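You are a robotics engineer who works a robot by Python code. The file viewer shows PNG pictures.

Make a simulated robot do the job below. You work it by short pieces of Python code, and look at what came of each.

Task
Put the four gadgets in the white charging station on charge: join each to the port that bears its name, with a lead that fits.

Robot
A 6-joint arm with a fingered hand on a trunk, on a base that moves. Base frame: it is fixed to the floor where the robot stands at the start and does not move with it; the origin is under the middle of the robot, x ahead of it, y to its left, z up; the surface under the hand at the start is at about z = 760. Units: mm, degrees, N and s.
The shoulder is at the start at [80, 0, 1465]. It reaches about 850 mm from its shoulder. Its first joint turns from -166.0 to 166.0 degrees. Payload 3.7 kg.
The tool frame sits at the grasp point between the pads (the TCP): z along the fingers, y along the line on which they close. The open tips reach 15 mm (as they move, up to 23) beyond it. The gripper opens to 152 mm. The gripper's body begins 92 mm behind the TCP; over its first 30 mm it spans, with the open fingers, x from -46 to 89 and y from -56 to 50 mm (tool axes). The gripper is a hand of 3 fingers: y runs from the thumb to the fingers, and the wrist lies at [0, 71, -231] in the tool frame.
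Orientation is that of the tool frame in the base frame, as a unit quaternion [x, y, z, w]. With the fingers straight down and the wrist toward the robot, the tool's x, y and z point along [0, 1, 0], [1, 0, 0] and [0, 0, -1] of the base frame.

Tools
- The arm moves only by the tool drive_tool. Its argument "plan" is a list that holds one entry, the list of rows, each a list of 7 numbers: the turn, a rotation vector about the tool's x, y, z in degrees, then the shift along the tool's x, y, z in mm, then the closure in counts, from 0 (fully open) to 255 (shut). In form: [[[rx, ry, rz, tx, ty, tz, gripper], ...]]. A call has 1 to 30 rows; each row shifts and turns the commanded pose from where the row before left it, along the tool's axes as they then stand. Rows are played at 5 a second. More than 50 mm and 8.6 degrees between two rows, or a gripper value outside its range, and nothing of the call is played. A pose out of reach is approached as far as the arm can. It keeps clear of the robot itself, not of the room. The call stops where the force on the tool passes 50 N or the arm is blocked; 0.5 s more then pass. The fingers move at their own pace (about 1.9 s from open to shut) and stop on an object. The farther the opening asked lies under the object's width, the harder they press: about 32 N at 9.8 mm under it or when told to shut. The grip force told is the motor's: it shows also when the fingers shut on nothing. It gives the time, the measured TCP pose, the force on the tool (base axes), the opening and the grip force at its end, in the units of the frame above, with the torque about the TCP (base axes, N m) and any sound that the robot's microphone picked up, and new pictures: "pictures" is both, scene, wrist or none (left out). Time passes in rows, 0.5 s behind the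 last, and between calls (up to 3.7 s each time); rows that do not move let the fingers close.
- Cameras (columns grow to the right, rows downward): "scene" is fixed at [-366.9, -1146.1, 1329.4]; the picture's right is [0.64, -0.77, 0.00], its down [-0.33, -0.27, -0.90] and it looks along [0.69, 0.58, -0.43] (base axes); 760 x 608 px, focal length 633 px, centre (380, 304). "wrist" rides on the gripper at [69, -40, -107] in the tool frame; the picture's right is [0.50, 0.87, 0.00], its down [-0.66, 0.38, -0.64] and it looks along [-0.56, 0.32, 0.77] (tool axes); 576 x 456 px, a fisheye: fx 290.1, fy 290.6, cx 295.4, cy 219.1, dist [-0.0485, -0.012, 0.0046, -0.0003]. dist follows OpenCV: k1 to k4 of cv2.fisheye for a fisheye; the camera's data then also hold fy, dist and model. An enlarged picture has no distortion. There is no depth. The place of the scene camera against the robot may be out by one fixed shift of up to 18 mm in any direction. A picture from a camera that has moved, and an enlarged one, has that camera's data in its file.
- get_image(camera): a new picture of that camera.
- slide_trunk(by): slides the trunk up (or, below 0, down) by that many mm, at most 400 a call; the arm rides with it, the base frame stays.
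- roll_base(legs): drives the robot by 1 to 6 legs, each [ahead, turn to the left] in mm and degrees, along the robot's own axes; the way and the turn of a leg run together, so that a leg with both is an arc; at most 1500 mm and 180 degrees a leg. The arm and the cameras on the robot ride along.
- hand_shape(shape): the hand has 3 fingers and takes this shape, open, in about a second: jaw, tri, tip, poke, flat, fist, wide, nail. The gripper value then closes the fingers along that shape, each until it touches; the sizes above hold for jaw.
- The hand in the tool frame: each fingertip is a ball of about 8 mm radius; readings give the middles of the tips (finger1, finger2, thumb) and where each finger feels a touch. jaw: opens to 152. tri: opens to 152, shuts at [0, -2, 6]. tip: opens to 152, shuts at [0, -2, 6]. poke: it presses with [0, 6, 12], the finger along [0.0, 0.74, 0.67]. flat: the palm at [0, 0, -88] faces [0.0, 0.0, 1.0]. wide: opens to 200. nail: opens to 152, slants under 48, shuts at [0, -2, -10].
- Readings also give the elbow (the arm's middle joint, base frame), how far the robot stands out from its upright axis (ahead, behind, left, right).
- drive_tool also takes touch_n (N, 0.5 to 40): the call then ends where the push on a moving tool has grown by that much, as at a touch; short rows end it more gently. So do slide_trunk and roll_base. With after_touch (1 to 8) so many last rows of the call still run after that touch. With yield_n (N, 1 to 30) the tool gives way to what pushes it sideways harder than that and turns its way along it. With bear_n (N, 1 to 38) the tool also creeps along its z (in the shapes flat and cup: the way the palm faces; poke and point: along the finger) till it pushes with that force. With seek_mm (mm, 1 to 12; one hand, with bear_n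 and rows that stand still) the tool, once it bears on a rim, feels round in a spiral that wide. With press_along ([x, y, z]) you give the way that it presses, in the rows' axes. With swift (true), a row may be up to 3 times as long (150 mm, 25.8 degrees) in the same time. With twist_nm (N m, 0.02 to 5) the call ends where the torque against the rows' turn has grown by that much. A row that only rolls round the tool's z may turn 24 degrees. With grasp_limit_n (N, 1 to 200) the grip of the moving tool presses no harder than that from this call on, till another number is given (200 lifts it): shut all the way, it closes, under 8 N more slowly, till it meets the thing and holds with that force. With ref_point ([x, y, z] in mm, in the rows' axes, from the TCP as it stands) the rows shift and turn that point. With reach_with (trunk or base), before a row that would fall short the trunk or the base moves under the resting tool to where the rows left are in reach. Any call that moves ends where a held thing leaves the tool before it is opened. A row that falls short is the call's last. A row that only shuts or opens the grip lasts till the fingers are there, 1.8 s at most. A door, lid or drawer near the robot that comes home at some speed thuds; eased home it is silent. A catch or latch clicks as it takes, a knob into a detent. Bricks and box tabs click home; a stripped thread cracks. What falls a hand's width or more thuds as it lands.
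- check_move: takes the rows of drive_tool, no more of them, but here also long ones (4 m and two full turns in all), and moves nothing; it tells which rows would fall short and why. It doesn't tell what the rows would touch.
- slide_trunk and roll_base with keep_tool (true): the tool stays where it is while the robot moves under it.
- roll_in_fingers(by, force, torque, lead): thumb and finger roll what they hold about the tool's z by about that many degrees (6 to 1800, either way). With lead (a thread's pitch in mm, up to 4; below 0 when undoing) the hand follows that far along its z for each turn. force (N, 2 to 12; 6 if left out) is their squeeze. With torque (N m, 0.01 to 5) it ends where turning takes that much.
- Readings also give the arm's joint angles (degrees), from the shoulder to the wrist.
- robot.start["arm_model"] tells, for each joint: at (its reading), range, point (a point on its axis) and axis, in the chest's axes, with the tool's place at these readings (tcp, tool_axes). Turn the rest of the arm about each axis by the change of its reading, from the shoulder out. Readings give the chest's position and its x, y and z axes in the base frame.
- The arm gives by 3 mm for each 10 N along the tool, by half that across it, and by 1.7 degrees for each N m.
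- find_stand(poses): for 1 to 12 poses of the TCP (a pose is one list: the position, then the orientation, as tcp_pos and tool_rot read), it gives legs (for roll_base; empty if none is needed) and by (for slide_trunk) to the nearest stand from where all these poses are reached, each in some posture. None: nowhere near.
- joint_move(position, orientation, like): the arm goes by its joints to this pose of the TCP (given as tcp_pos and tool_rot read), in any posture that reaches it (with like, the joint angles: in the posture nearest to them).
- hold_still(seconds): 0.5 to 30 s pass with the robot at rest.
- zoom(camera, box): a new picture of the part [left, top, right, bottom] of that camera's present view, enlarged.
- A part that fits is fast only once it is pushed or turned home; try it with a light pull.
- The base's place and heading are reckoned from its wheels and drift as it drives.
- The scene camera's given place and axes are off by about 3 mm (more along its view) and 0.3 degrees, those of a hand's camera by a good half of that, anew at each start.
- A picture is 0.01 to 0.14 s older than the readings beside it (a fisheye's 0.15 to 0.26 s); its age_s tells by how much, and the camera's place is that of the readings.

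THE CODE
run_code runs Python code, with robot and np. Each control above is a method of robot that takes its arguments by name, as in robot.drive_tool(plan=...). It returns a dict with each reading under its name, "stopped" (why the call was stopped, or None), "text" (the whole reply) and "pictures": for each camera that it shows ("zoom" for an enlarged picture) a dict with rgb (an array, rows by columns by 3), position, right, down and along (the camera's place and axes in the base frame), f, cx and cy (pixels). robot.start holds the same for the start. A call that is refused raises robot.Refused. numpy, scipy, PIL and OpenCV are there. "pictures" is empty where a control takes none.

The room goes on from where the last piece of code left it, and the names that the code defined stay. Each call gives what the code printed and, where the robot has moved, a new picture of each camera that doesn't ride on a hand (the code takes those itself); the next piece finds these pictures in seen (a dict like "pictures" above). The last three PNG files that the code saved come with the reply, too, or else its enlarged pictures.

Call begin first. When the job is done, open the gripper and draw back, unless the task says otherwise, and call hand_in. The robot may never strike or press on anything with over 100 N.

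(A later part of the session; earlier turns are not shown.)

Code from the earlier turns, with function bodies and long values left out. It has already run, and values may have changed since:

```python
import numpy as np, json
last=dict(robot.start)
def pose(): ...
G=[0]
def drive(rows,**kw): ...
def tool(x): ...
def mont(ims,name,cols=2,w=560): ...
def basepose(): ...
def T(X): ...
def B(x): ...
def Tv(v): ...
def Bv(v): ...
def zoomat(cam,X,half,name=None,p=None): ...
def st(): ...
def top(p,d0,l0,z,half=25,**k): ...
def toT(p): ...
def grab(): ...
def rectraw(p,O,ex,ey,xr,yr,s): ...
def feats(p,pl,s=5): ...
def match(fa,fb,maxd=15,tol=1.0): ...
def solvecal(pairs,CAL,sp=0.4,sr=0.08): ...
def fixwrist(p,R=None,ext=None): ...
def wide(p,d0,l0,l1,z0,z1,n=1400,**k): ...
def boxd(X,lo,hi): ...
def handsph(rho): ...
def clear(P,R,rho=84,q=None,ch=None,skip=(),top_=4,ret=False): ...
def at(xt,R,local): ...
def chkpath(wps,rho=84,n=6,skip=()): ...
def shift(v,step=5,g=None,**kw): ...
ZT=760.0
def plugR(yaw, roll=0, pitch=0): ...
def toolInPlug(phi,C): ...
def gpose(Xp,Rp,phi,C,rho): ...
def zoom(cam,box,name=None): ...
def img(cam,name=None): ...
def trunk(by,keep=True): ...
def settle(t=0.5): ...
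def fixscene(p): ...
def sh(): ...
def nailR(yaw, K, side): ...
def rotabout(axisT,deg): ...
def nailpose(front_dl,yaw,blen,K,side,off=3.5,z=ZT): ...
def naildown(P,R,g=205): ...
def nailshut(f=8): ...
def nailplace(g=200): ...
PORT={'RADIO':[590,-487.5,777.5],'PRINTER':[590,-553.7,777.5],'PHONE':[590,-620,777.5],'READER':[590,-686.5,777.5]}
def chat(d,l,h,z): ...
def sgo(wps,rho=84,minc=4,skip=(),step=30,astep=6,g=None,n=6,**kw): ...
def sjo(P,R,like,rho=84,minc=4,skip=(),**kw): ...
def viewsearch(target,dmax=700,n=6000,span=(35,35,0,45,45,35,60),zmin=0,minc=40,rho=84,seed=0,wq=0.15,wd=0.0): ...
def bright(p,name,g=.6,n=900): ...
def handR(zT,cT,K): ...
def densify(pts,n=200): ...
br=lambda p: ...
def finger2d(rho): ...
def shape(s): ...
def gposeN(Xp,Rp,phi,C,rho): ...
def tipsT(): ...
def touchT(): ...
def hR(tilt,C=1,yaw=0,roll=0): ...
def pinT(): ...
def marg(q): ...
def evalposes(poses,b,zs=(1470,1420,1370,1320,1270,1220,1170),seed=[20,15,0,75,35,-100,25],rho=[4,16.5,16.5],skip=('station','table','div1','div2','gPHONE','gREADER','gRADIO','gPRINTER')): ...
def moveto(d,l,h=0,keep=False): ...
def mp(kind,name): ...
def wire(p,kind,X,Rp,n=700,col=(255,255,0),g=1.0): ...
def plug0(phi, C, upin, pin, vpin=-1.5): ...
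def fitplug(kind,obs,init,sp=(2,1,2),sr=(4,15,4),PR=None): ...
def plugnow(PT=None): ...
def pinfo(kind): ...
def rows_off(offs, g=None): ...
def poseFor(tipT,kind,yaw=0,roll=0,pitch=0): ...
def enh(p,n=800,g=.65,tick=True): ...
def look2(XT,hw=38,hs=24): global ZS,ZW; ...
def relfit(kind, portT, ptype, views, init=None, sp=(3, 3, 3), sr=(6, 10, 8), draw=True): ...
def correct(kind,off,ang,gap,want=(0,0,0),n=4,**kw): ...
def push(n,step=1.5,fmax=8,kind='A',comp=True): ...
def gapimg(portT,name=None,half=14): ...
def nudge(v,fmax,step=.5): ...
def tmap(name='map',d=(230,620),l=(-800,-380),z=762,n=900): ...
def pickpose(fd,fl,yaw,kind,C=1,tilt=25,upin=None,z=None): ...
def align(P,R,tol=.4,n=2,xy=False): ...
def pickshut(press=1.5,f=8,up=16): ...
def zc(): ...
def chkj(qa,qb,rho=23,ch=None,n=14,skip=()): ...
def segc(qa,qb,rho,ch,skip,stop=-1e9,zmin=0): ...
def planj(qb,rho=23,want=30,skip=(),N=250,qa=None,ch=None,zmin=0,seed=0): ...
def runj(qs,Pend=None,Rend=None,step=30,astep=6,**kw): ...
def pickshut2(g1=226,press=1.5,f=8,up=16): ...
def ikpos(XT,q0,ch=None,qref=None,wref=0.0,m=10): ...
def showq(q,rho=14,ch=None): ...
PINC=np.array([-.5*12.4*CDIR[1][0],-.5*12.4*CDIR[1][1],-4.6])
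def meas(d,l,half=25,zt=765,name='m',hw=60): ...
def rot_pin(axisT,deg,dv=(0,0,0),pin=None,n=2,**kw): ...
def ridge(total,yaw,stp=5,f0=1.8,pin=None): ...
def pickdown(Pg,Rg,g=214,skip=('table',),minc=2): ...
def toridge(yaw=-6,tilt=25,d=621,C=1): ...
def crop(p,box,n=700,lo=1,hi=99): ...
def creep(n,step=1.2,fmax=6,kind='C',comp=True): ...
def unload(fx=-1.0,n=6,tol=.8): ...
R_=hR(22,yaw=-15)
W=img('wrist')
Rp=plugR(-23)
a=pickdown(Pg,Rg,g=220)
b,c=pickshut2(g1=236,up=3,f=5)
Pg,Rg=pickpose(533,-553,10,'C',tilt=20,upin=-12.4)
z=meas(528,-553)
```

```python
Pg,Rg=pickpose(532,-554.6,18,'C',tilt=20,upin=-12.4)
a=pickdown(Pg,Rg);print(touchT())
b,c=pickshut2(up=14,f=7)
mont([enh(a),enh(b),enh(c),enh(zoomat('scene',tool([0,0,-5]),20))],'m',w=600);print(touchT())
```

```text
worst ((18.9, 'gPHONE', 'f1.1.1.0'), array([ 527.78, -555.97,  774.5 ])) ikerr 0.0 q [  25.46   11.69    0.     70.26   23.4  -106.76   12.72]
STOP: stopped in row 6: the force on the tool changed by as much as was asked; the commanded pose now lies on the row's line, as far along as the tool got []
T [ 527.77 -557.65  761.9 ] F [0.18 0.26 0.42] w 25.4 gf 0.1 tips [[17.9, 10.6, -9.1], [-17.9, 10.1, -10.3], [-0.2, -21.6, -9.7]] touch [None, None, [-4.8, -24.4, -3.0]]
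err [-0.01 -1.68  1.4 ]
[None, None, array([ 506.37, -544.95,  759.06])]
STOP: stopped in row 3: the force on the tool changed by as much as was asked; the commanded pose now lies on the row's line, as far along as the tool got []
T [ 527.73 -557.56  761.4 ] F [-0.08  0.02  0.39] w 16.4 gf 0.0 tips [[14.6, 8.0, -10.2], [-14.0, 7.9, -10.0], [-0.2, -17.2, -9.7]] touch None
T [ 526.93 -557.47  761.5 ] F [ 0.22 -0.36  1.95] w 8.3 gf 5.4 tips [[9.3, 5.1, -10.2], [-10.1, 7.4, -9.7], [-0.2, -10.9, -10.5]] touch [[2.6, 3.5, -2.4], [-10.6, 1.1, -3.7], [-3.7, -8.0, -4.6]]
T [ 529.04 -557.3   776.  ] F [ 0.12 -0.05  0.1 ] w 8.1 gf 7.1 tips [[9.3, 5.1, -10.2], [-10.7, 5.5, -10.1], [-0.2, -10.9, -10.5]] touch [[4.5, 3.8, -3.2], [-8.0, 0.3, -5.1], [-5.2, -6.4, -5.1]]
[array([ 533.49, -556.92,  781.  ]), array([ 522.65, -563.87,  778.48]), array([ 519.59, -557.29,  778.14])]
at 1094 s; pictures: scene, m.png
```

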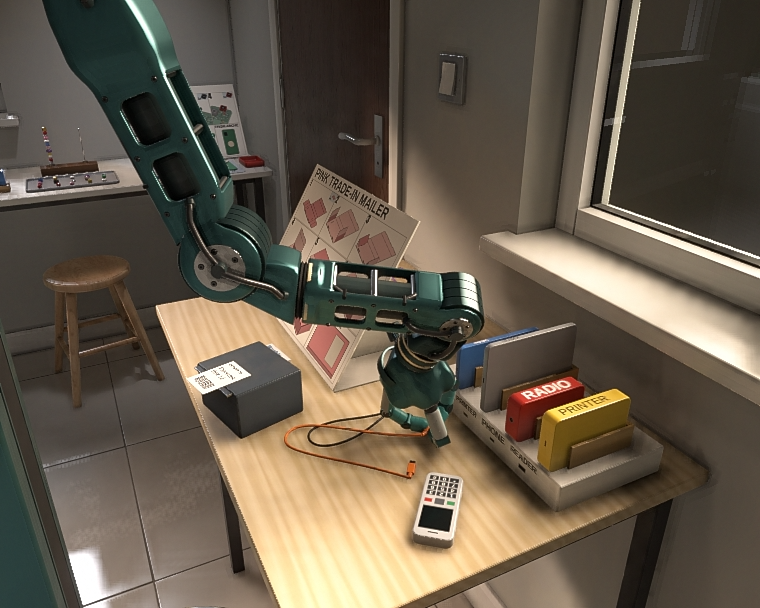

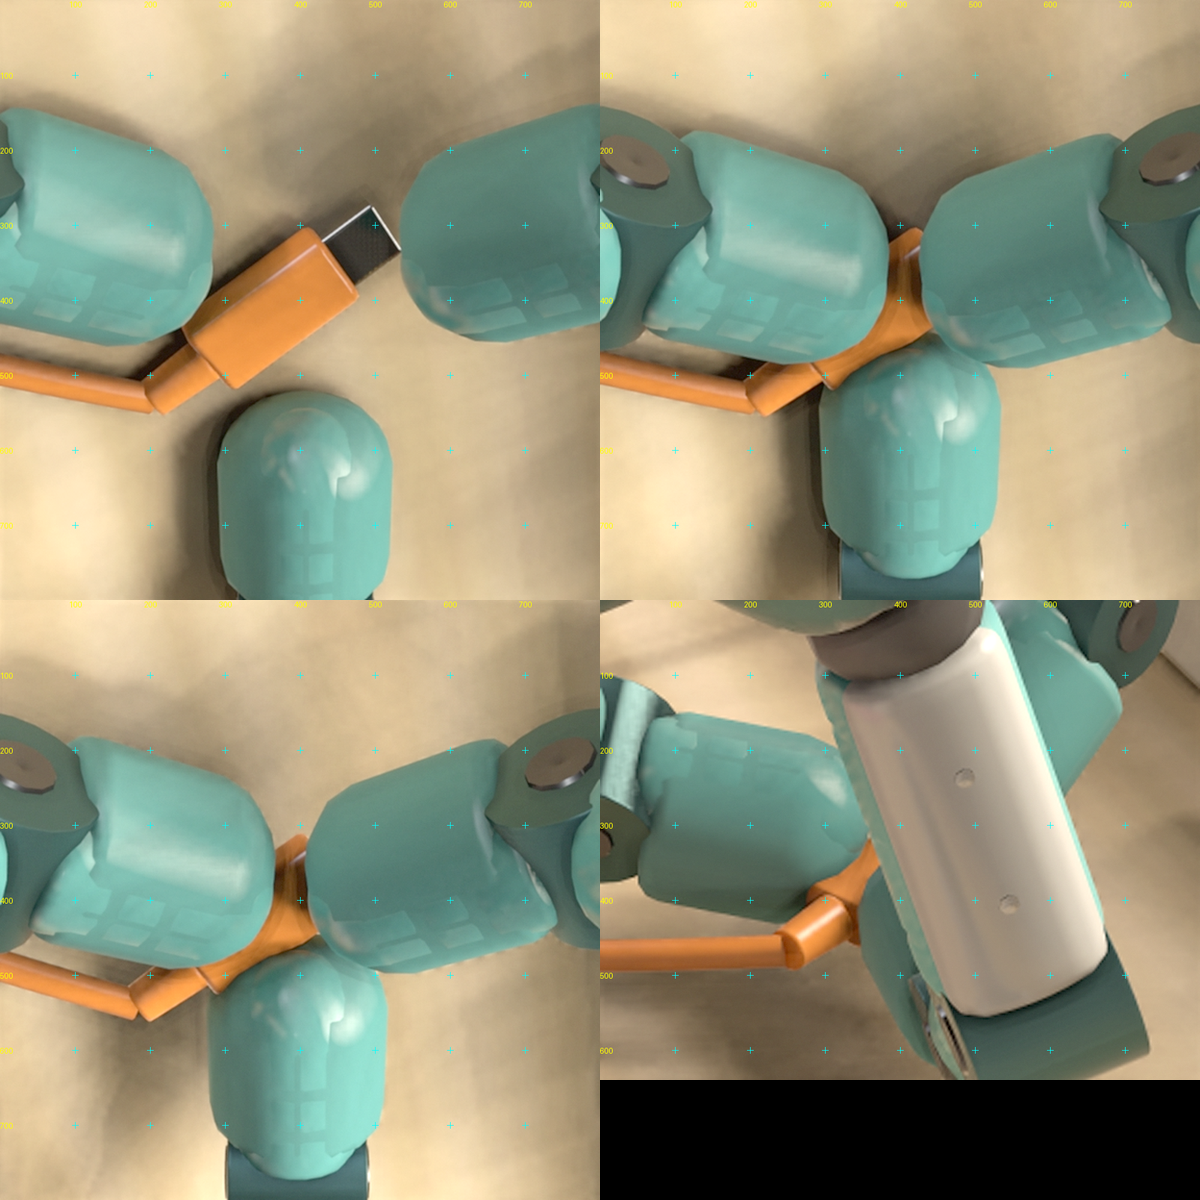

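```python
shift([-8,0,0]);trunk(1470-zc(),keep=False)
RH=[10.6,12.4,12.4]
toridge()
drive([[0,0,0,0,0,0,255]]*2,grasp_limit_n=2);settle();sh()
ridge(20,-6,f0=3);ridge(25,-6,f0=4);sh()
XT=T(tool(PINC))+[2,0,0];look2(XT,50,20)
```

```text
trunk None 1470.1
worst ((10.1, 'gPHONE', 'f2.0.0.0'), array([ 628.52, -521.59,  889.45])) ikerr 0.0 q [ 15.19  16.45   0.    72.6   33.75 -92.19  44.01]
STOP: stopped in row 13: the force on the tool changed by as much as was asked; the commanded pose now lies on the row's line, as far along as the tool got []
T [ 627.05 -521.98  874.4 ] F [ 0.   -0.25  0.58] w 8.3 gf 7.3 tips [[9.3, 5.1, -10.2], [-10.7, 5.5, -10.1], [-0.2, -10.9, -10.5]] touch [[4.0, 3.7, -3.3], [-7.3, 0.2, -5.3], [-4.2, -7.3, -6.4]]
pinch [ 619.52 -521.21  875.94]
T [ 627.14 -521.94  874.5 ] F [-0.1  -0.11  1.  ] w 9.1 gf 1.9 tips [[10.0, 5.9, -9.8], [-10.7, 5.5, -10.1], [-0.3, -12.9, -9.9]] touch [[2.7, 4.3, -3.3], [-8.8, 1.6, -6.6], [-3.8, -7.4, -6.1]]
30 [ 620.19 -520.14  876.37] F [-0.7  -0.04  1.81] 9.4 2.0 [None, [-8.9, -0.4, -7.6], [-4.4, -7.6, -5.7]]
35 [ 620.2  -519.79  876.03] F [ 0.59 -0.01  2.26] 9.7 1.9 [None, [-8.0, -0.3, -6.5], [-4.0, -8.1, -5.5]]
40 [ 621.18 -522.2   876.46] F [-0.12 -0.2   2.69] 9.8 1.7 [None, [-8.9, 1.0, -7.6], [-4.4, -8.2, -7.5]]
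45 [ 619.96 -520.78  877.23] F [ 0.39 -0.14  3.1 ] 9.8 1.4 [None, [-8.5, 1.8, -8.3], [-3.9, -8.7, -8.8]]
50 [ 620.03 -521.17  877.04] F [0.89 0.1  3.66] 9.9 2.3 [None, [-8.2, 1.0, -7.6], [-3.8, -7.9, -8.7]]
55 [ 620.78 -522.44  876.78] F [0.1  0.37 4.47] 8.9 2.1 [None, [-8.9, 1.8, -7.7], [-4.1, -8.0, -7.6]]
60 [ 620.97 -522.68  875.94] F [-0.4   0.13  4.91] 8.8 1.9 [None, [-8.8, 0.8, -6.2], [-3.6, -8.6, -9.0]]
65 [ 619.52 -521.51  877.84] F [ 0.26 -0.18  4.17] 8.5 1.5 [None, [-9.1, 1.3, -7.6], [-3.8, -7.8, -9.4]]
70 [ 619.34 -521.31  876.56] F [0.05 0.   4.81] 8.4 2.1 [None, [-8.6, 0.0, -7.5], [-3.9, -8.2, -8.9]]
T [ 625.75 -522.01  880.8 ] F [0.05 0.   4.81] w 8.4 gf 2.1 tips [[7.9, 5.8, -10.6], [-12.2, 7.7, -9.7], [0.0, -12.0, -9.9]] touch [None, [-8.6, 0.0, -7.5], [-3.9, -8.2, -8.9]]
at 1121 s; pictures: scene, zw.png, zs.png
```

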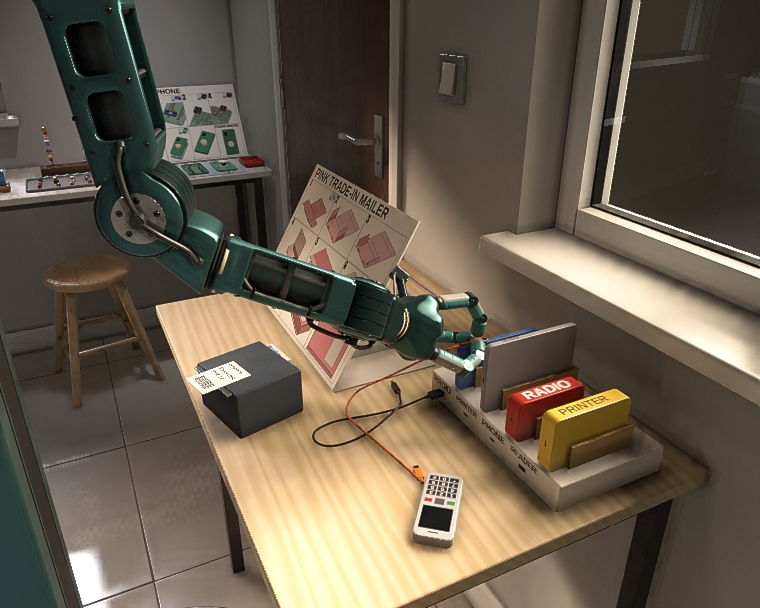

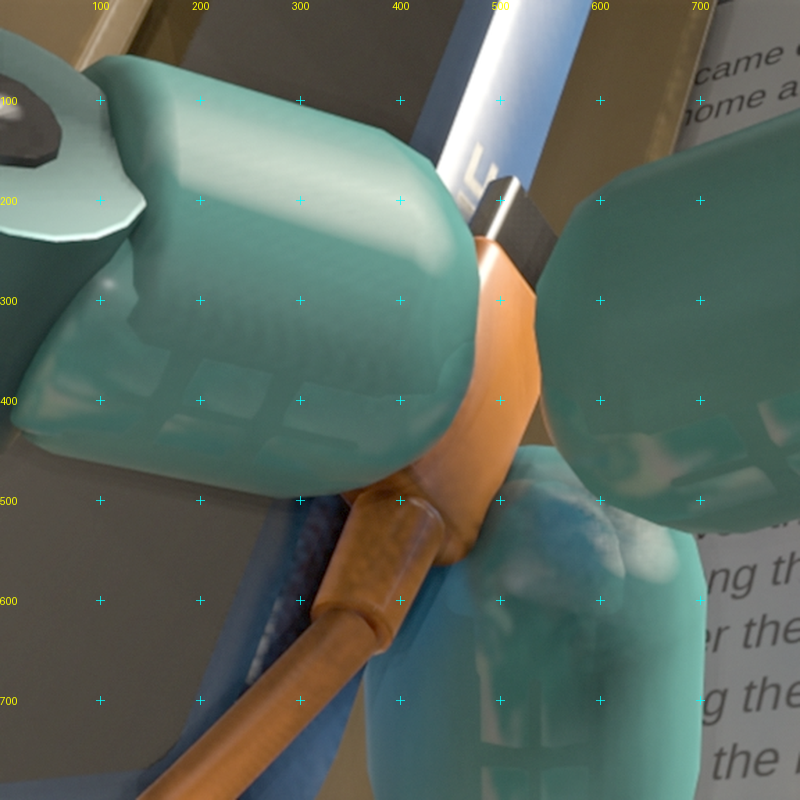

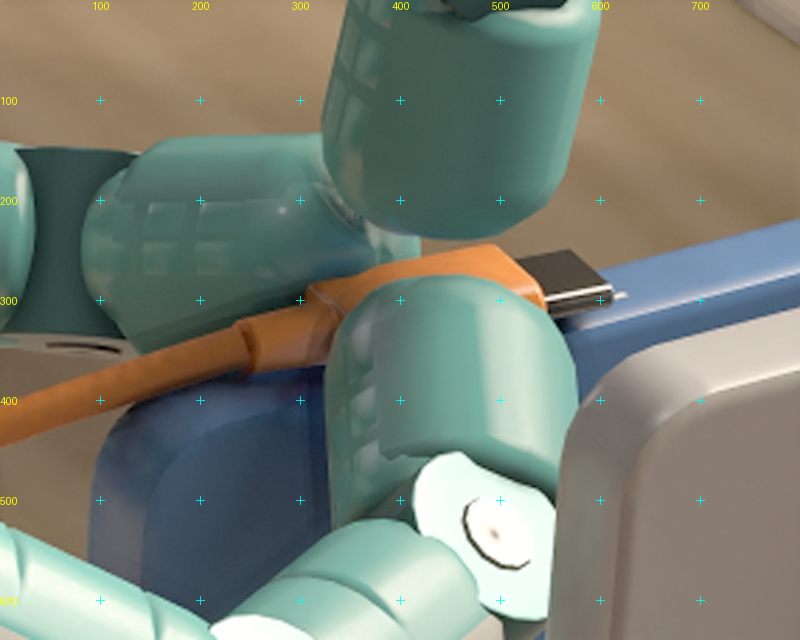

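```python
drive([[0,0,0,0,0,0,255]]*3,grasp_limit_n=10);settle();sh()
ims=[enh(zoomat('wrist',B(XT),50)),enh(zoomat('scene',B(XT),20))]
shift([0,0,16],step=2);settle();sh()
XT=T(tool(PINC))+[2,0,0];ims+=[enh(zoomat('wrist',B(XT),50)),enh(zoomat('scene',B(XT),20))]
mont(ims,'m',w=600)
```

```text
T [ 625.75 -522.01  880.5 ] F [0.23 0.53 4.22] w 7.8 gf 10.0 tips [[4.6, 1.5, -14.4], [-10.5, 6.6, -10.3], [0.0, -12.0, -9.9]] touch [None, [-7.8, 1.1, -7.2], [-2.7, -8.2, -7.5]]
T [ 626.07 -521.76  896.  ] F [-0.07  0.04 -0.65] w 7.8 gf 8.1 tips [[5.4, 2.8, -14.5], [-11.0, 6.7, -9.4], [0.0, -12.0, -9.9]] touch [None, [-8.9, 0.4, -7.7], [-3.7, -8.1, -8.5]]
at 1125 s; pictures: scene, m.png
```

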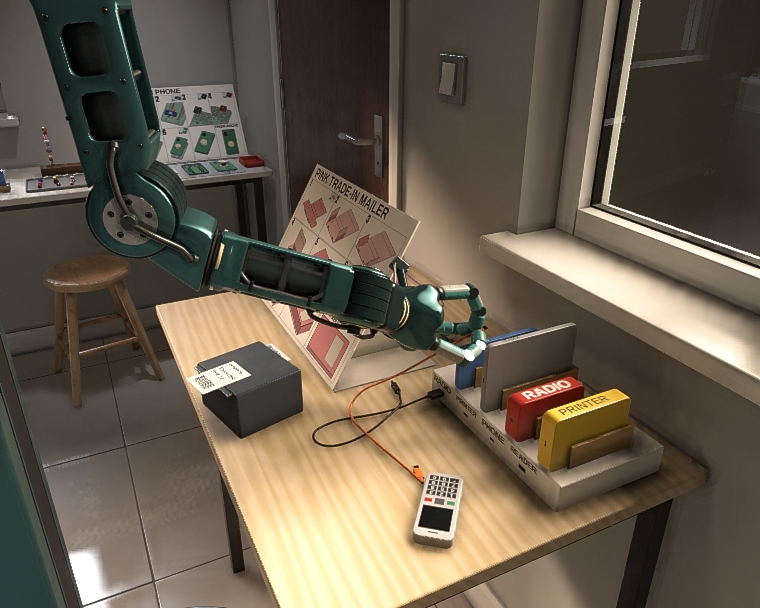

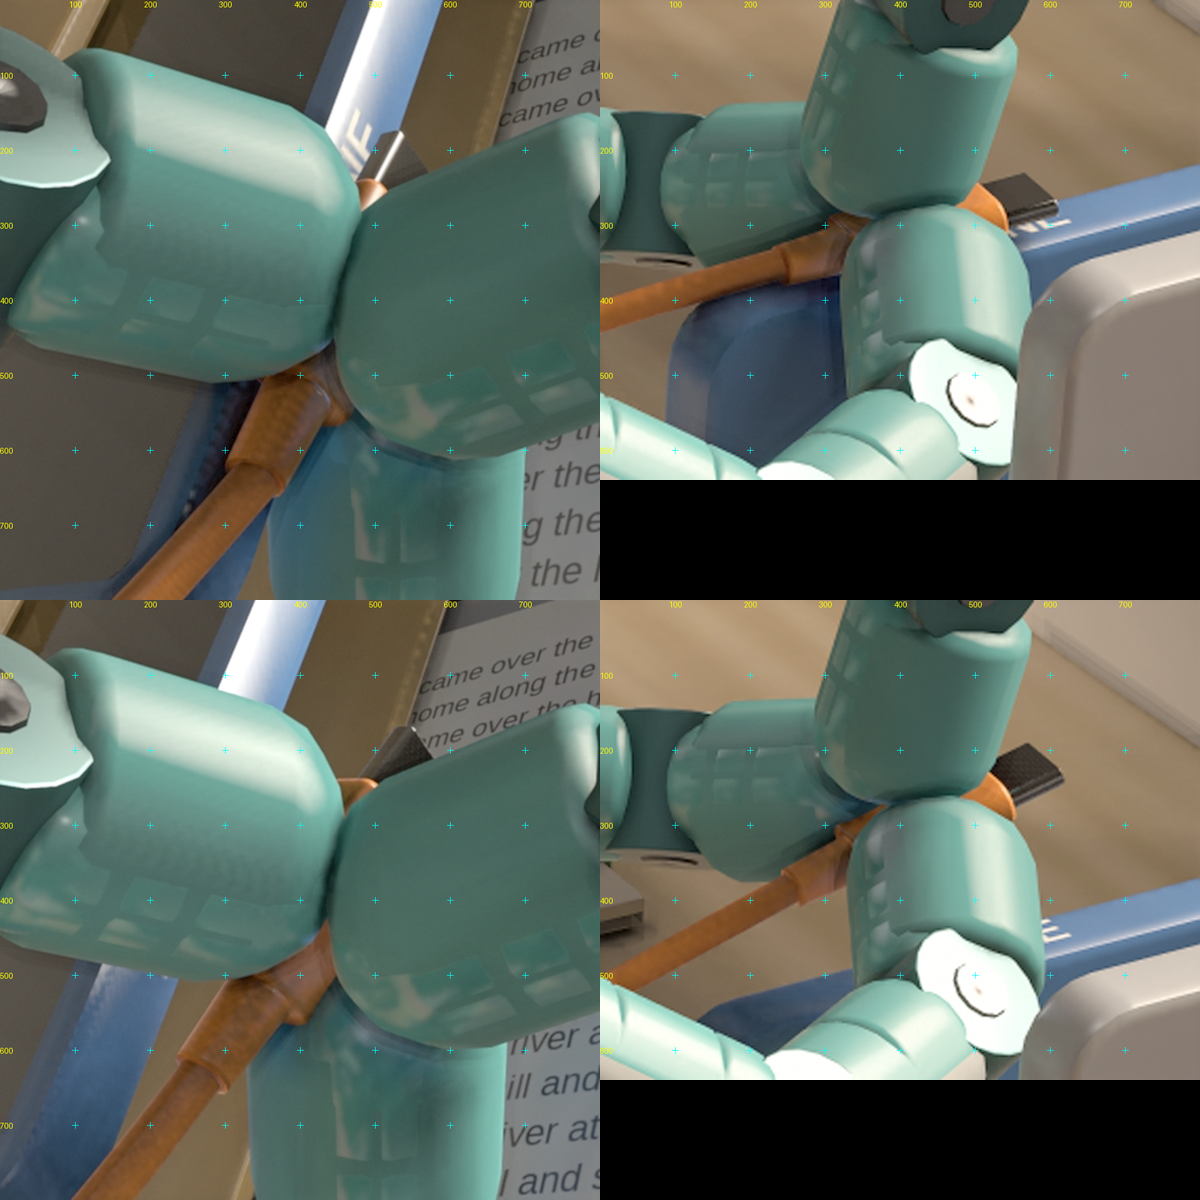

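```python
RH=[5,12.4,12.4]
Ra=hR(62,yaw=-3);R_=hR(56)
sgo([(at([545,-535,893],Ra,PINC),Ra),(at([540,-553.7,872],R_,PINC),R_)],rho=RH,step=14,astep=3,minc=1)
trunk(1400-zc(),keep=False)
sgo([(at([556,-553.7,778],R_,PINC),R_),(at([563,-553.7,777.5],R_,PINC),R_)],rho=RH,step=6,astep=3,minc=1)
align(at([563,-553.7,777.5],R_,PINC),R_,n=1);sh();st()
look2([580,-553.7,777.5],45,16)
```

```text
worst ((7.6, 'gPHONE', 'f3.0.0.3'), array([ 601.37, -526.3 ,  896.1 ])) ikerr 0.0 q [ 35.2   -6.61   0.    82.93  47.31 -77.28  -3.49]
trunk None 1399.4
worst ((6.1, 'table', 'f3.0.1.0'), array([ 570.28, -553.7 ,  780.07])) ikerr 0.0 q [ 32.79  -1.8    0.    72.64  48.68 -71.9   -6.11]
T [ 569.42 -553.33  779.9 ] F [-0.09  0.09  0.17] w 7.4 gf 8.7 tips [[4.4, 3.0, -14.0], [-11.0, 6.7, -9.4], [0.2, -11.9, -9.7]] touch [None, [-8.5, 0.9, -8.4], [-3.1, -8.0, -8.5]]
T [ 569.42 -553.33  779.9 ] zdir [ 0.83  0.   -0.55] ydir [ 0.28 -0.86  0.42] F [0.41 0.07 0.  ] w 7.4 gf 8.7 q [32.8, -2.0, 0.0, 72.7, 48.9, -71.9, -6.6]
at 1132 s; pictures: scene, zw.png, zs.png
```

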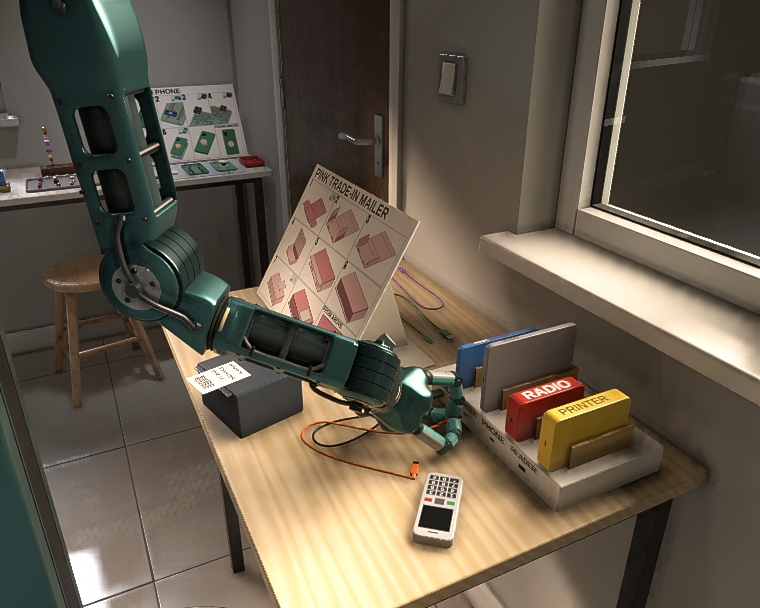

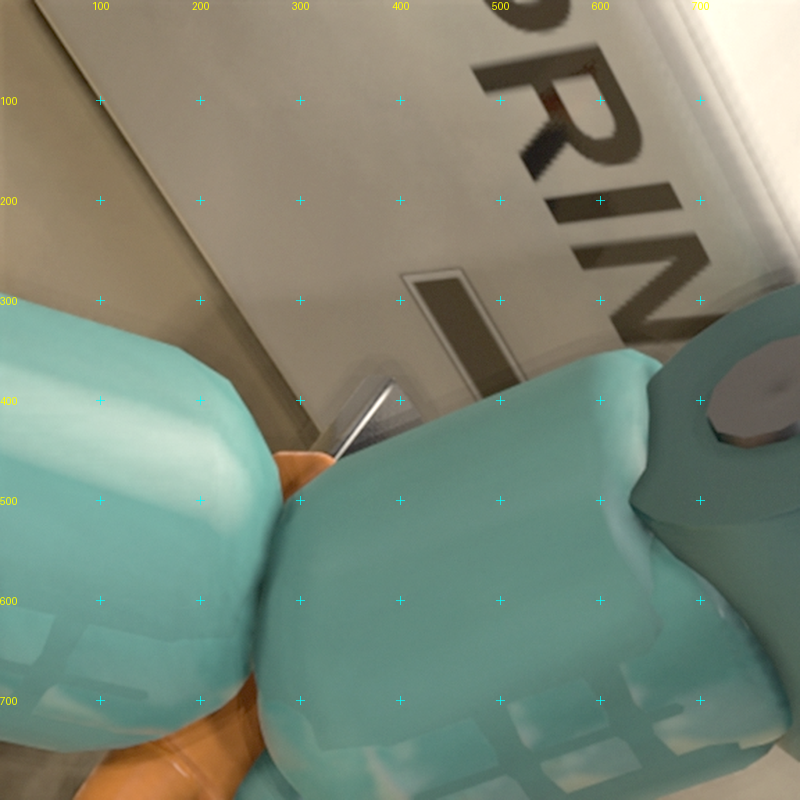

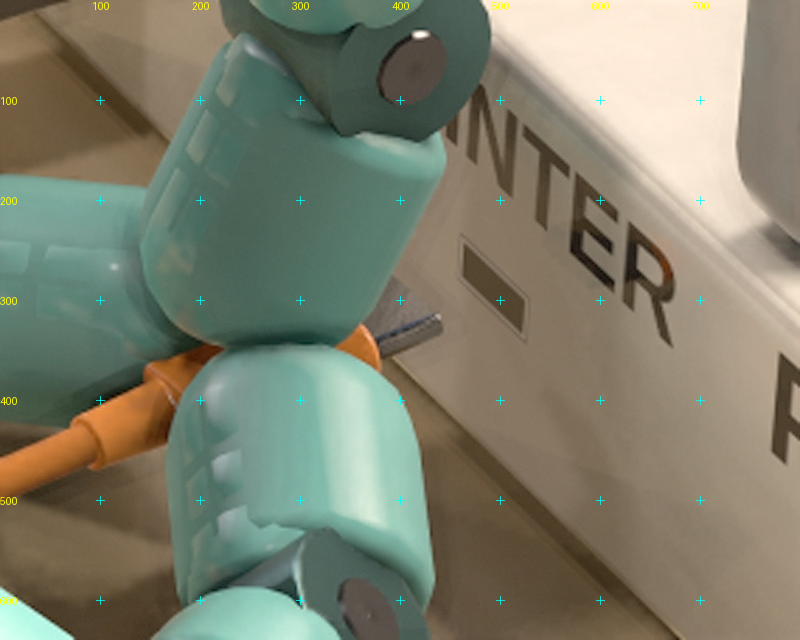

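```python
PLG=plug0(52,1,-13,PINC,0.5)
PLG,off,ang=relfit('C',PORT['PRINTER'],'C',[(ZW,dict(tl=(458,277),bl=(413,281)),{'tip_tl':(395,377),'tip_bl':(368,380),'sb_tl':(335,458),'bf_bl':(272,452),'L_bl':(312,450)}),
 (ZS,dict(tl=(462,242),bl=(461,274),tr=(524,301),br=(523,332)),{'tip_tr':(443,313),'tip_br':(443,334),'sb_br':(381,359),'br_tl':(143,371),'relief':(86,443)})])
print('phi',np.degrees(np.arcsin(PLG[1][2,0])),'tip centres in plug frame',[(PLG[1].T@(np.array(t)-PLG[0])).round(1) for t in last['fingertips']])
```

```text
tip-port [-8.07  0.15  0.82] yaw,pitch,roll [ 0.41  7.35 -6.63] maxres 5.5 camoff [array([ 1.67,  1.81, -0.2 ]), array([ 0.48,  0.28, -0.18])]
phi 49.016865947432734 tip centres in plug frame [array([-12.7,  -1.9,  16.2]), array([-16.8, -11.4,   3.4]), array([-16.7,  10.1,   6.4])]
at 1132 s; pictures: m.png
```

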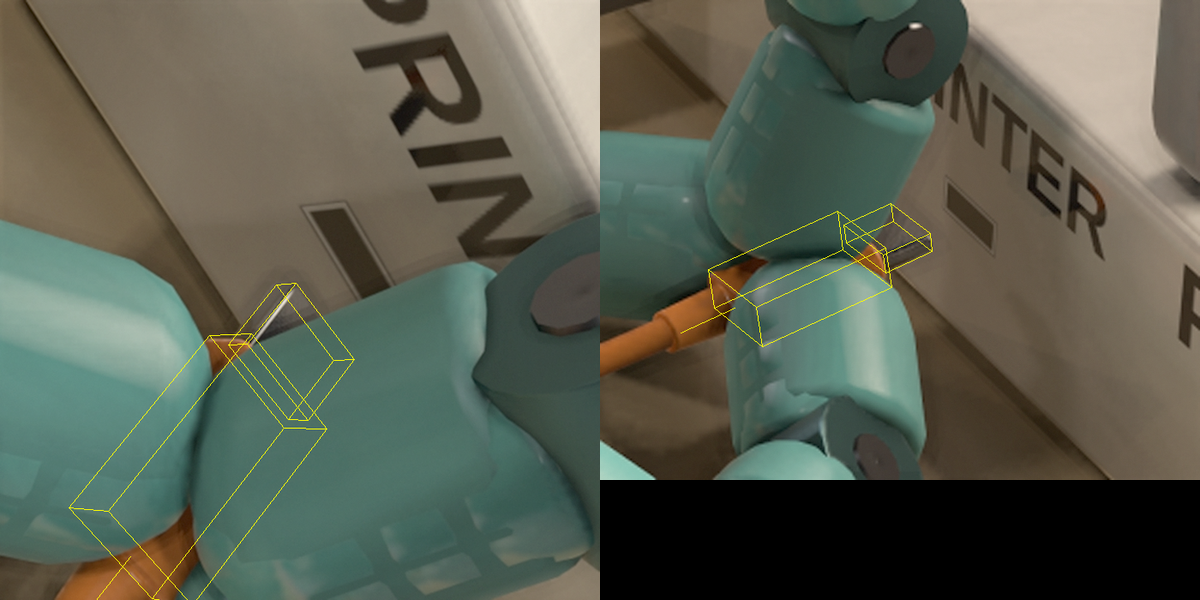

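```python
print('ref',clear(B([582.5,-553.5,781.8]),hR(57.5),[3.3,12,13])[:2])
for pit in (0,3,6,9):
    for dep in (0,2,4):
        P_,R_=poseFor([590+dep,-553.7,777.5],'C',0,-1,pit);print(pit,dep,round(np.degrees(np.arccos(-R_[2,2]))),clear(P_,R_,[5,12.6,12])[:2])
```

```text
ref [(1.8, 'station', 'f1.0.0.7'), (7.0, 'table', 'f3.0.1.0')]
0 0 49 [(2.0, 'station', 'f1.0.0.7'), (7.0, 'table', 'f2.0.1.0')]
0 2 49 [(0.1, 'station', 'f1.0.0.7'), (7.0, 'table', 'f2.0.1.0')]
0 4 49 [(-1.9, 'station', 'f1.0.0.7'), (7.0, 'table', 'f2.0.1.0')]
3 0 52 [(3.3, 'station', 'f1.0.0.7'), (5.0, 'table', 'f2.0.1.0')]
3 2 52 [(1.4, 'station', 'f1.0.0.7'), (5.0, 'table', 'f2.0.1.0')]
3 4 52 [(-0.6, 'station', 'f1.0.0.7'), (5.0, 'table', 'f2.0.1.0')]
6 0 55 [(3.1, 'table', 'f2.0.1.0'), (4.6, 'station', 'f1.0.1.0')]
6 2 55 [(2.7, 'station', 'f1.0.0.7'), (3.1, 'table', 'f2.0.1.0')]
6 4 55 [(0.7, 'station', 'f1.0.0.7'), (3.1, 'table', 'f2.0.1.0')]
9 0 58 [(1.1, 'table', 'f2.0.1.0'), (5.8, 'station', 'f1.0.1.0')]
9 2 58 [(1.1, 'table', 'f2.0.1.0'), (4.0, 'station', 'f1.0.0.7')]
9 4 58 [(1.1, 'table', 'f2.0.1.0'), (2.0, 'station', 'f1.0.0.7')]
at 1132 s; pictures: none, as the robot has not moved
```

```python
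correct('C',off,ang,2.5,want=(0,4,-1));settle();sh();pinfo('C')
look2([586,-553.7,777.5],32,16);mont([crop(ZW,(290,270,510,470)),crop(ZS,(350,260,510,400))],'m',w=700)
```

```text
T [ 574.02 -553.59  779.3 ] F [ 0.07  0.07 -0.07] w 7.4 gf 8.2 tips [[4.4, 3.0, -14.0], [-11.0, 6.7, -9.4], [0.2, -11.9, -9.7]] touch [None, [-7.9, 0.7, -7.9], [-2.9, -8.0, -8.7]]
tip [ 586.41 -553.57  776.95] yaw,pitch,roll [ 0.    3.87 -0.78]
at 1134 s; pictures: scene, zw.png, zs.png, m.png
```

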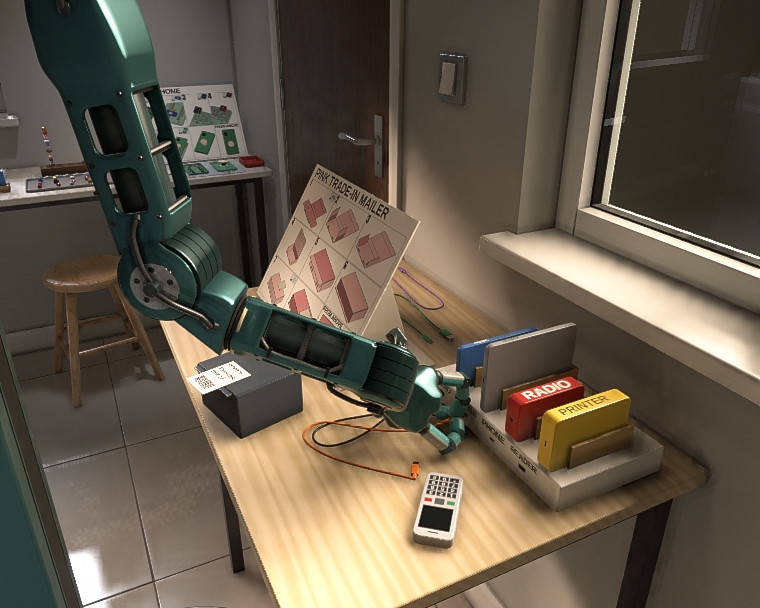

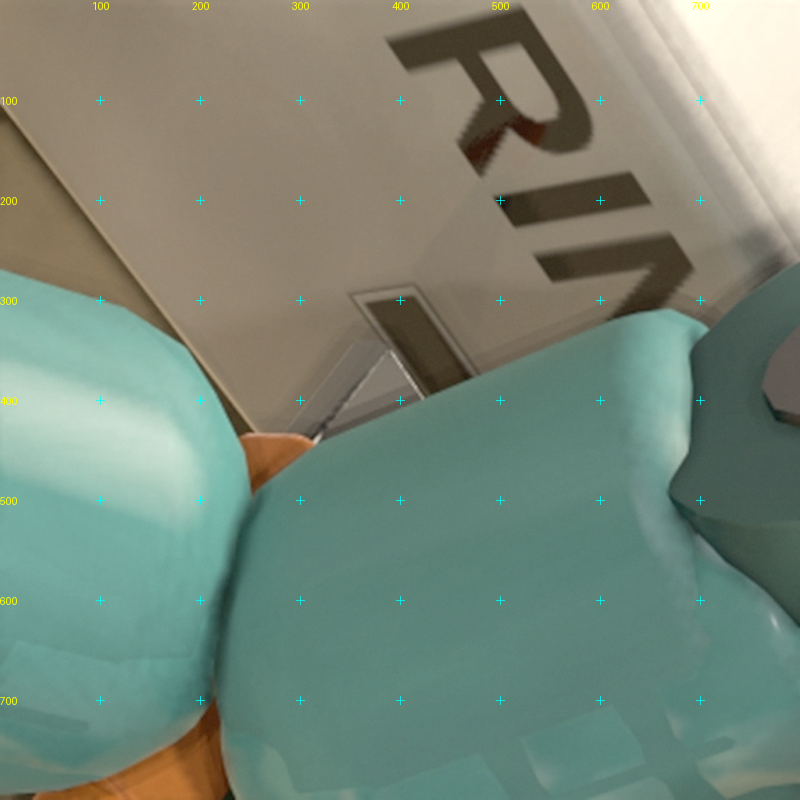

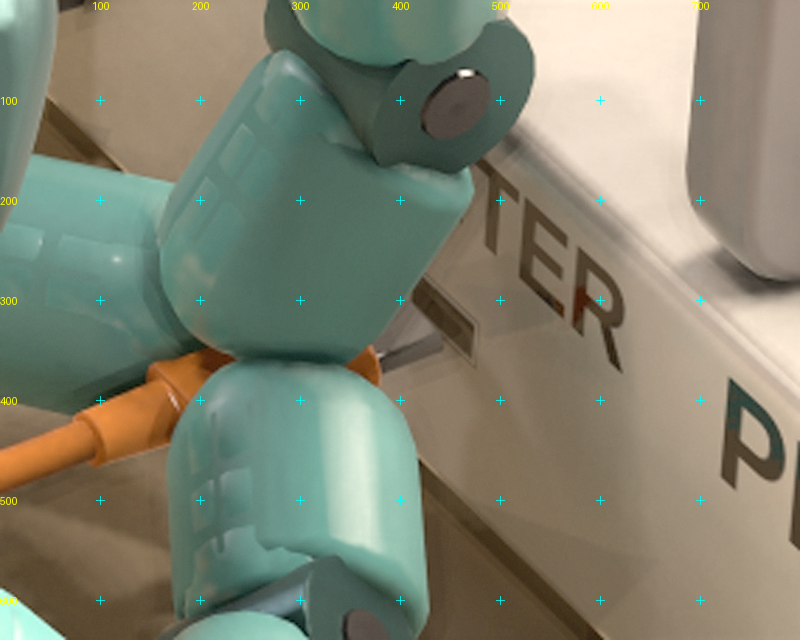

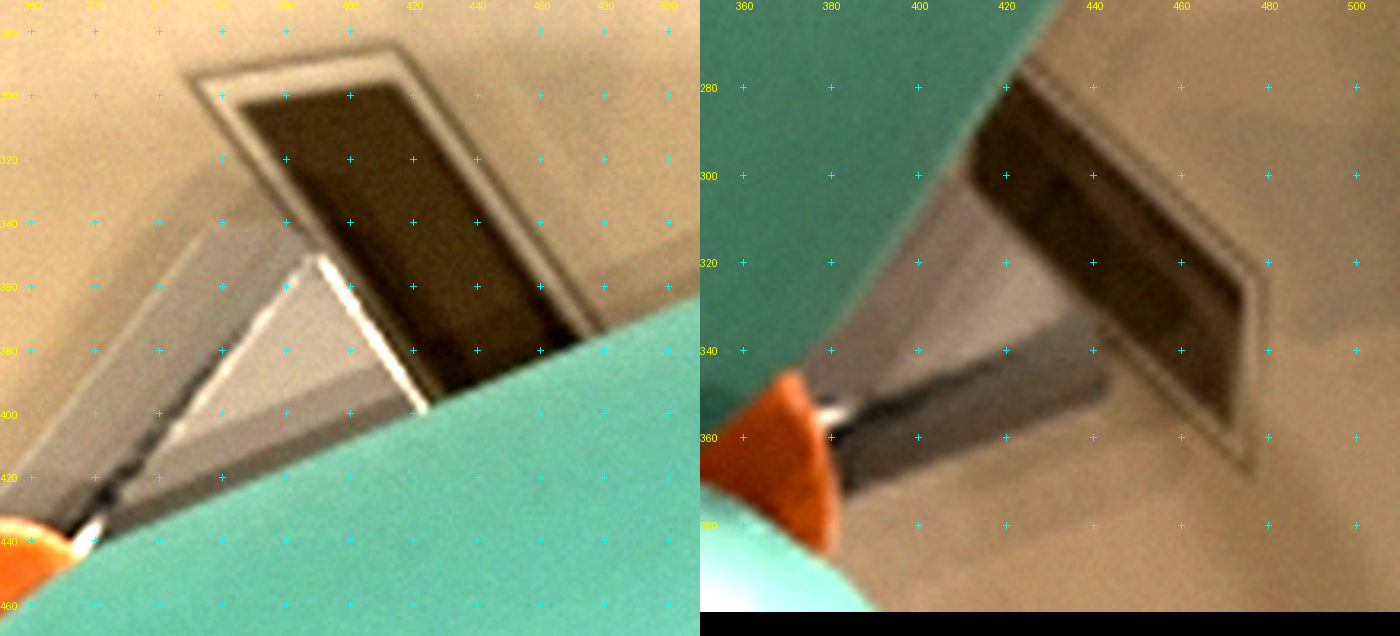

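```python
creep(6,step=1.0,fmax=1.8)
look2([586,-553.7,777.5],32,16);mont([crop(ZW,(270,270,490,470)),crop(ZS,(350,260,510,400))],'m',w=700);enh(ZS).save('zs.png')
import os;os.remove('zw.png')
```

```text
[ 587.7  -553.76  776.25] F [ 0.14 -0.08 -0.36] w 7.4 gf 8.5 [None, [-7.6, 0.6, -8.2], [-2.7, -7.4, -7.5]] None
[ 589.17 -552.89  776.95] F [-1.39  0.75 -0.21] w 6.8 gf 9.1 [None, [-7.6, 1.1, -8.0], [-2.3, -7.2, -7.9]] None
[ 590.2  -552.98  776.15] F [-1.92  0.11 -0.83] w 6.8 gf 9.7 [None, [-8.4, 0.7, -8.2], [-2.5, -7.0, -8.0]] None
at 1139 s; pictures: scene, m.png, zs.png
```

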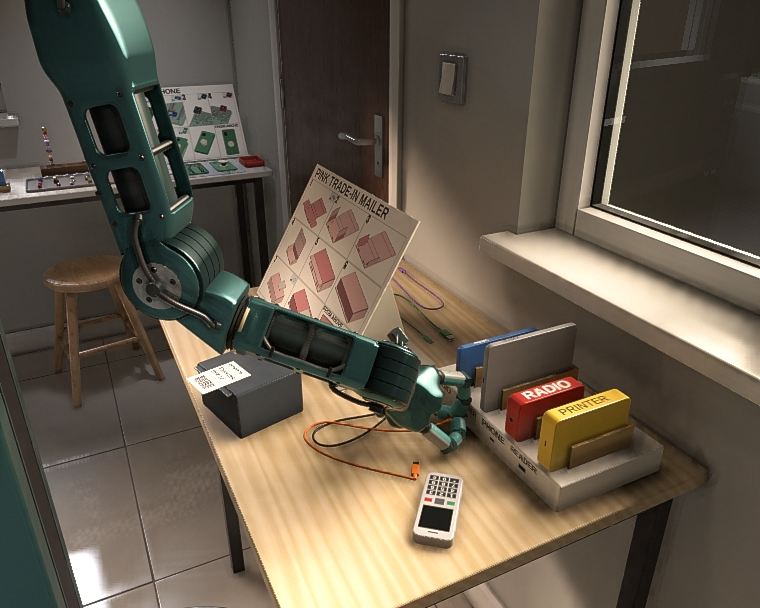

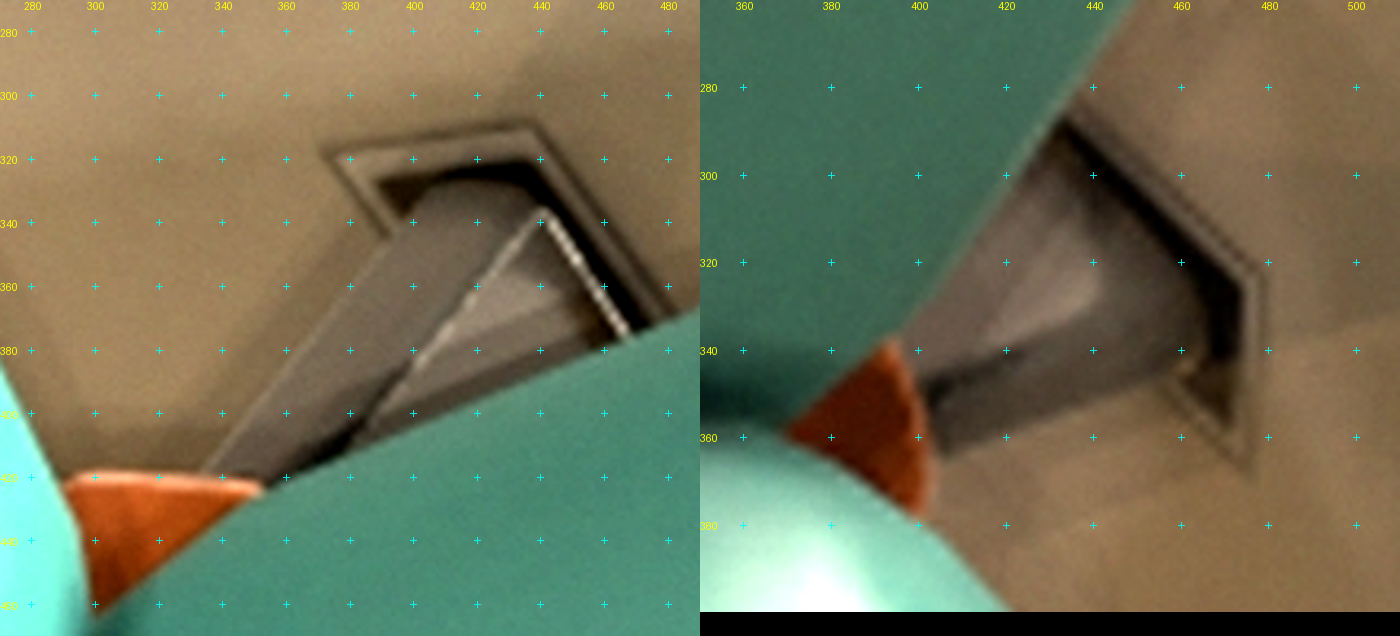

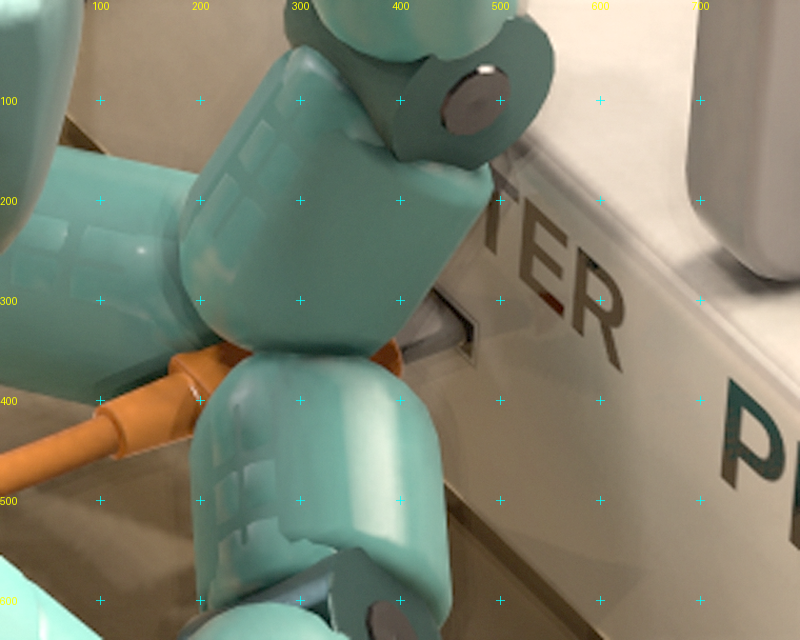

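```python
def peek(XT,bw=(270,270,490,470),bs=(350,260,510,400),name='m'):
    global ZW,ZS
    ZW=zoomat('wrist',B(XT),32);ZS=zoomat('scene',B(XT),16);mont([crop(ZW,bw),crop(ZS,bs)],name,w=600)
nudge([-.6,0,-.7],10,step=.4);peek([586,-553.7,777.5],name='m1')
creep(3,step=.8,fmax=3);peek([586,-553.7,777.5],name='m2')
```

```text
[ 577.94 -553.04  778.5 ] F [-2.15 -0.36 -1.  ] w 6.8 gf 10.2 [None, array([ 568.6 , -557.16,  777.33]), array([ 567.6 , -549.38,  779.32])] None [] []
[ 589.78 -553.27  775.65] F [-2.17  0.93 -0.44] w 6.8 gf 10.0 [None, [-8.5, 0.6, -7.9], [-3.1, -6.6, -8.1]] None
[ 590.16 -552.88  775.55] F [-2.66  0.07 -1.  ] w 6.9 gf 10.4 [None, [-8.7, 1.6, -7.5], [-3.2, -6.8, -7.2]] None
[ 591.68 -552.86  776.85] F [-3.61  0.07 -0.7 ] w 6.8 gf 10.0 [None, [-8.3, 1.0, -8.2], [-3.4, -7.7, -8.6]] None
at 1146 s; pictures: scene, m1.png, m2.png
```

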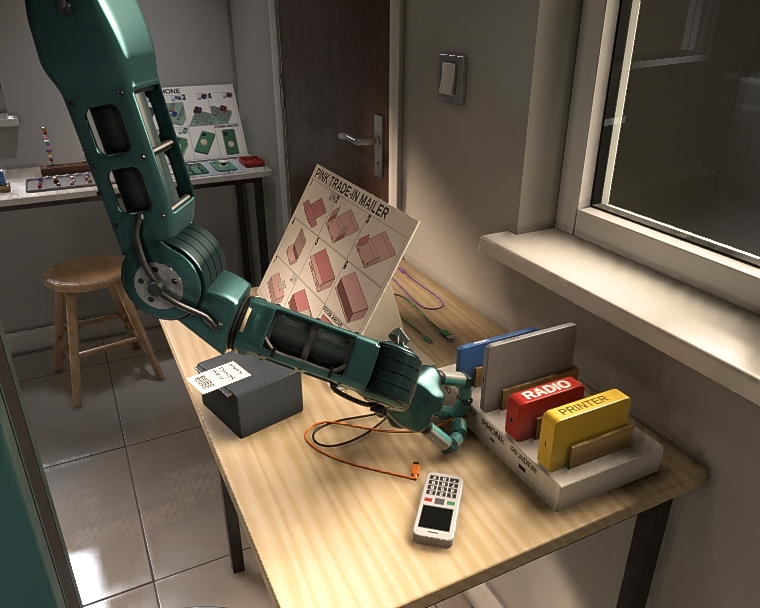

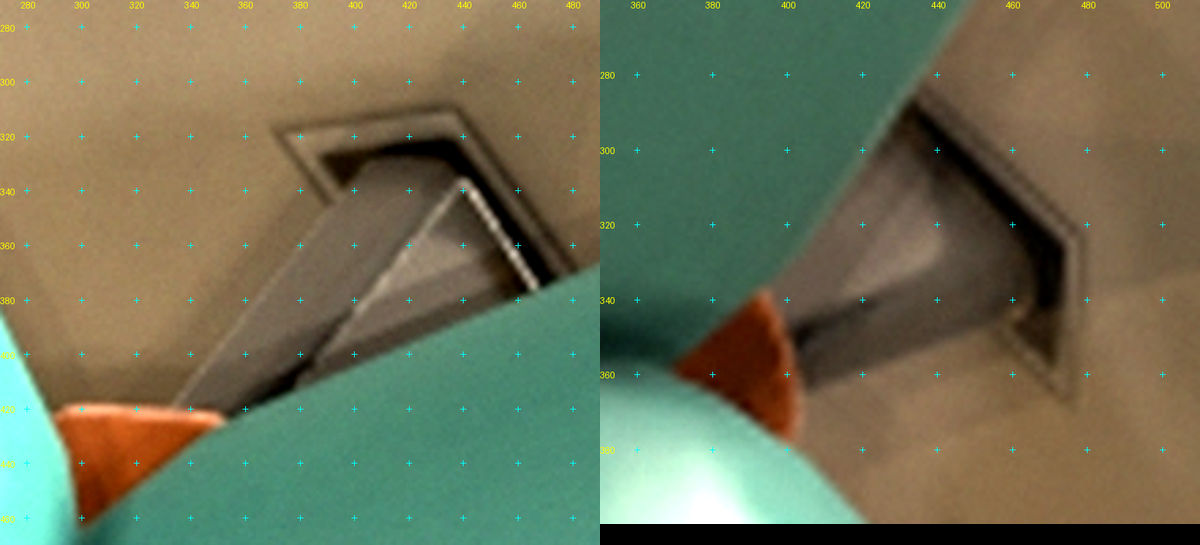

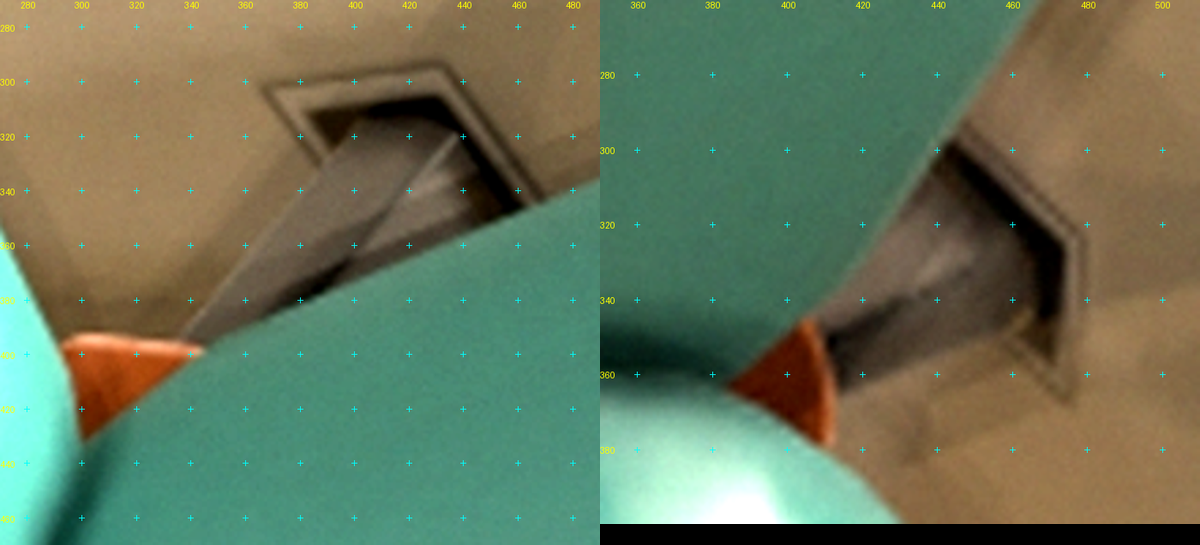

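```python
PB=np.array([-5.6,-3.3,-8.2])
for i in range(3):
    rot_pin([0,-1,0],2.5,[0,0,.7],pin=PB);settle();print(Tv(last['mean force']),T(tool(PB)),round(np.degrees(np.arccos(-pose()[1][2,2]))),last.get('touch'))
peek([586,-553.7,777.5],name='m1');enh(ZS).save('zs.png')
```

```text
[-3.    0.77 -1.  ] [ 567.88 -553.35  778.84] 55 [None, [-7.8, 1.7, -7.2], [-3.7, -7.0, -8.2]]
[-3.05 -0.41 -2.04] [ 568.06 -553.14  779.22] 58 [None, [-7.8, 1.3, -7.2], [-3.0, -7.4, -7.8]]
[-4.24  0.95 -2.52] [ 568.42 -553.36  778.57] 60 [None, [-9.1, 1.1, -7.2], [-3.7, -7.0, -6.8]]
at 1150 s; pictures: scene, m1.png, zs.png
```

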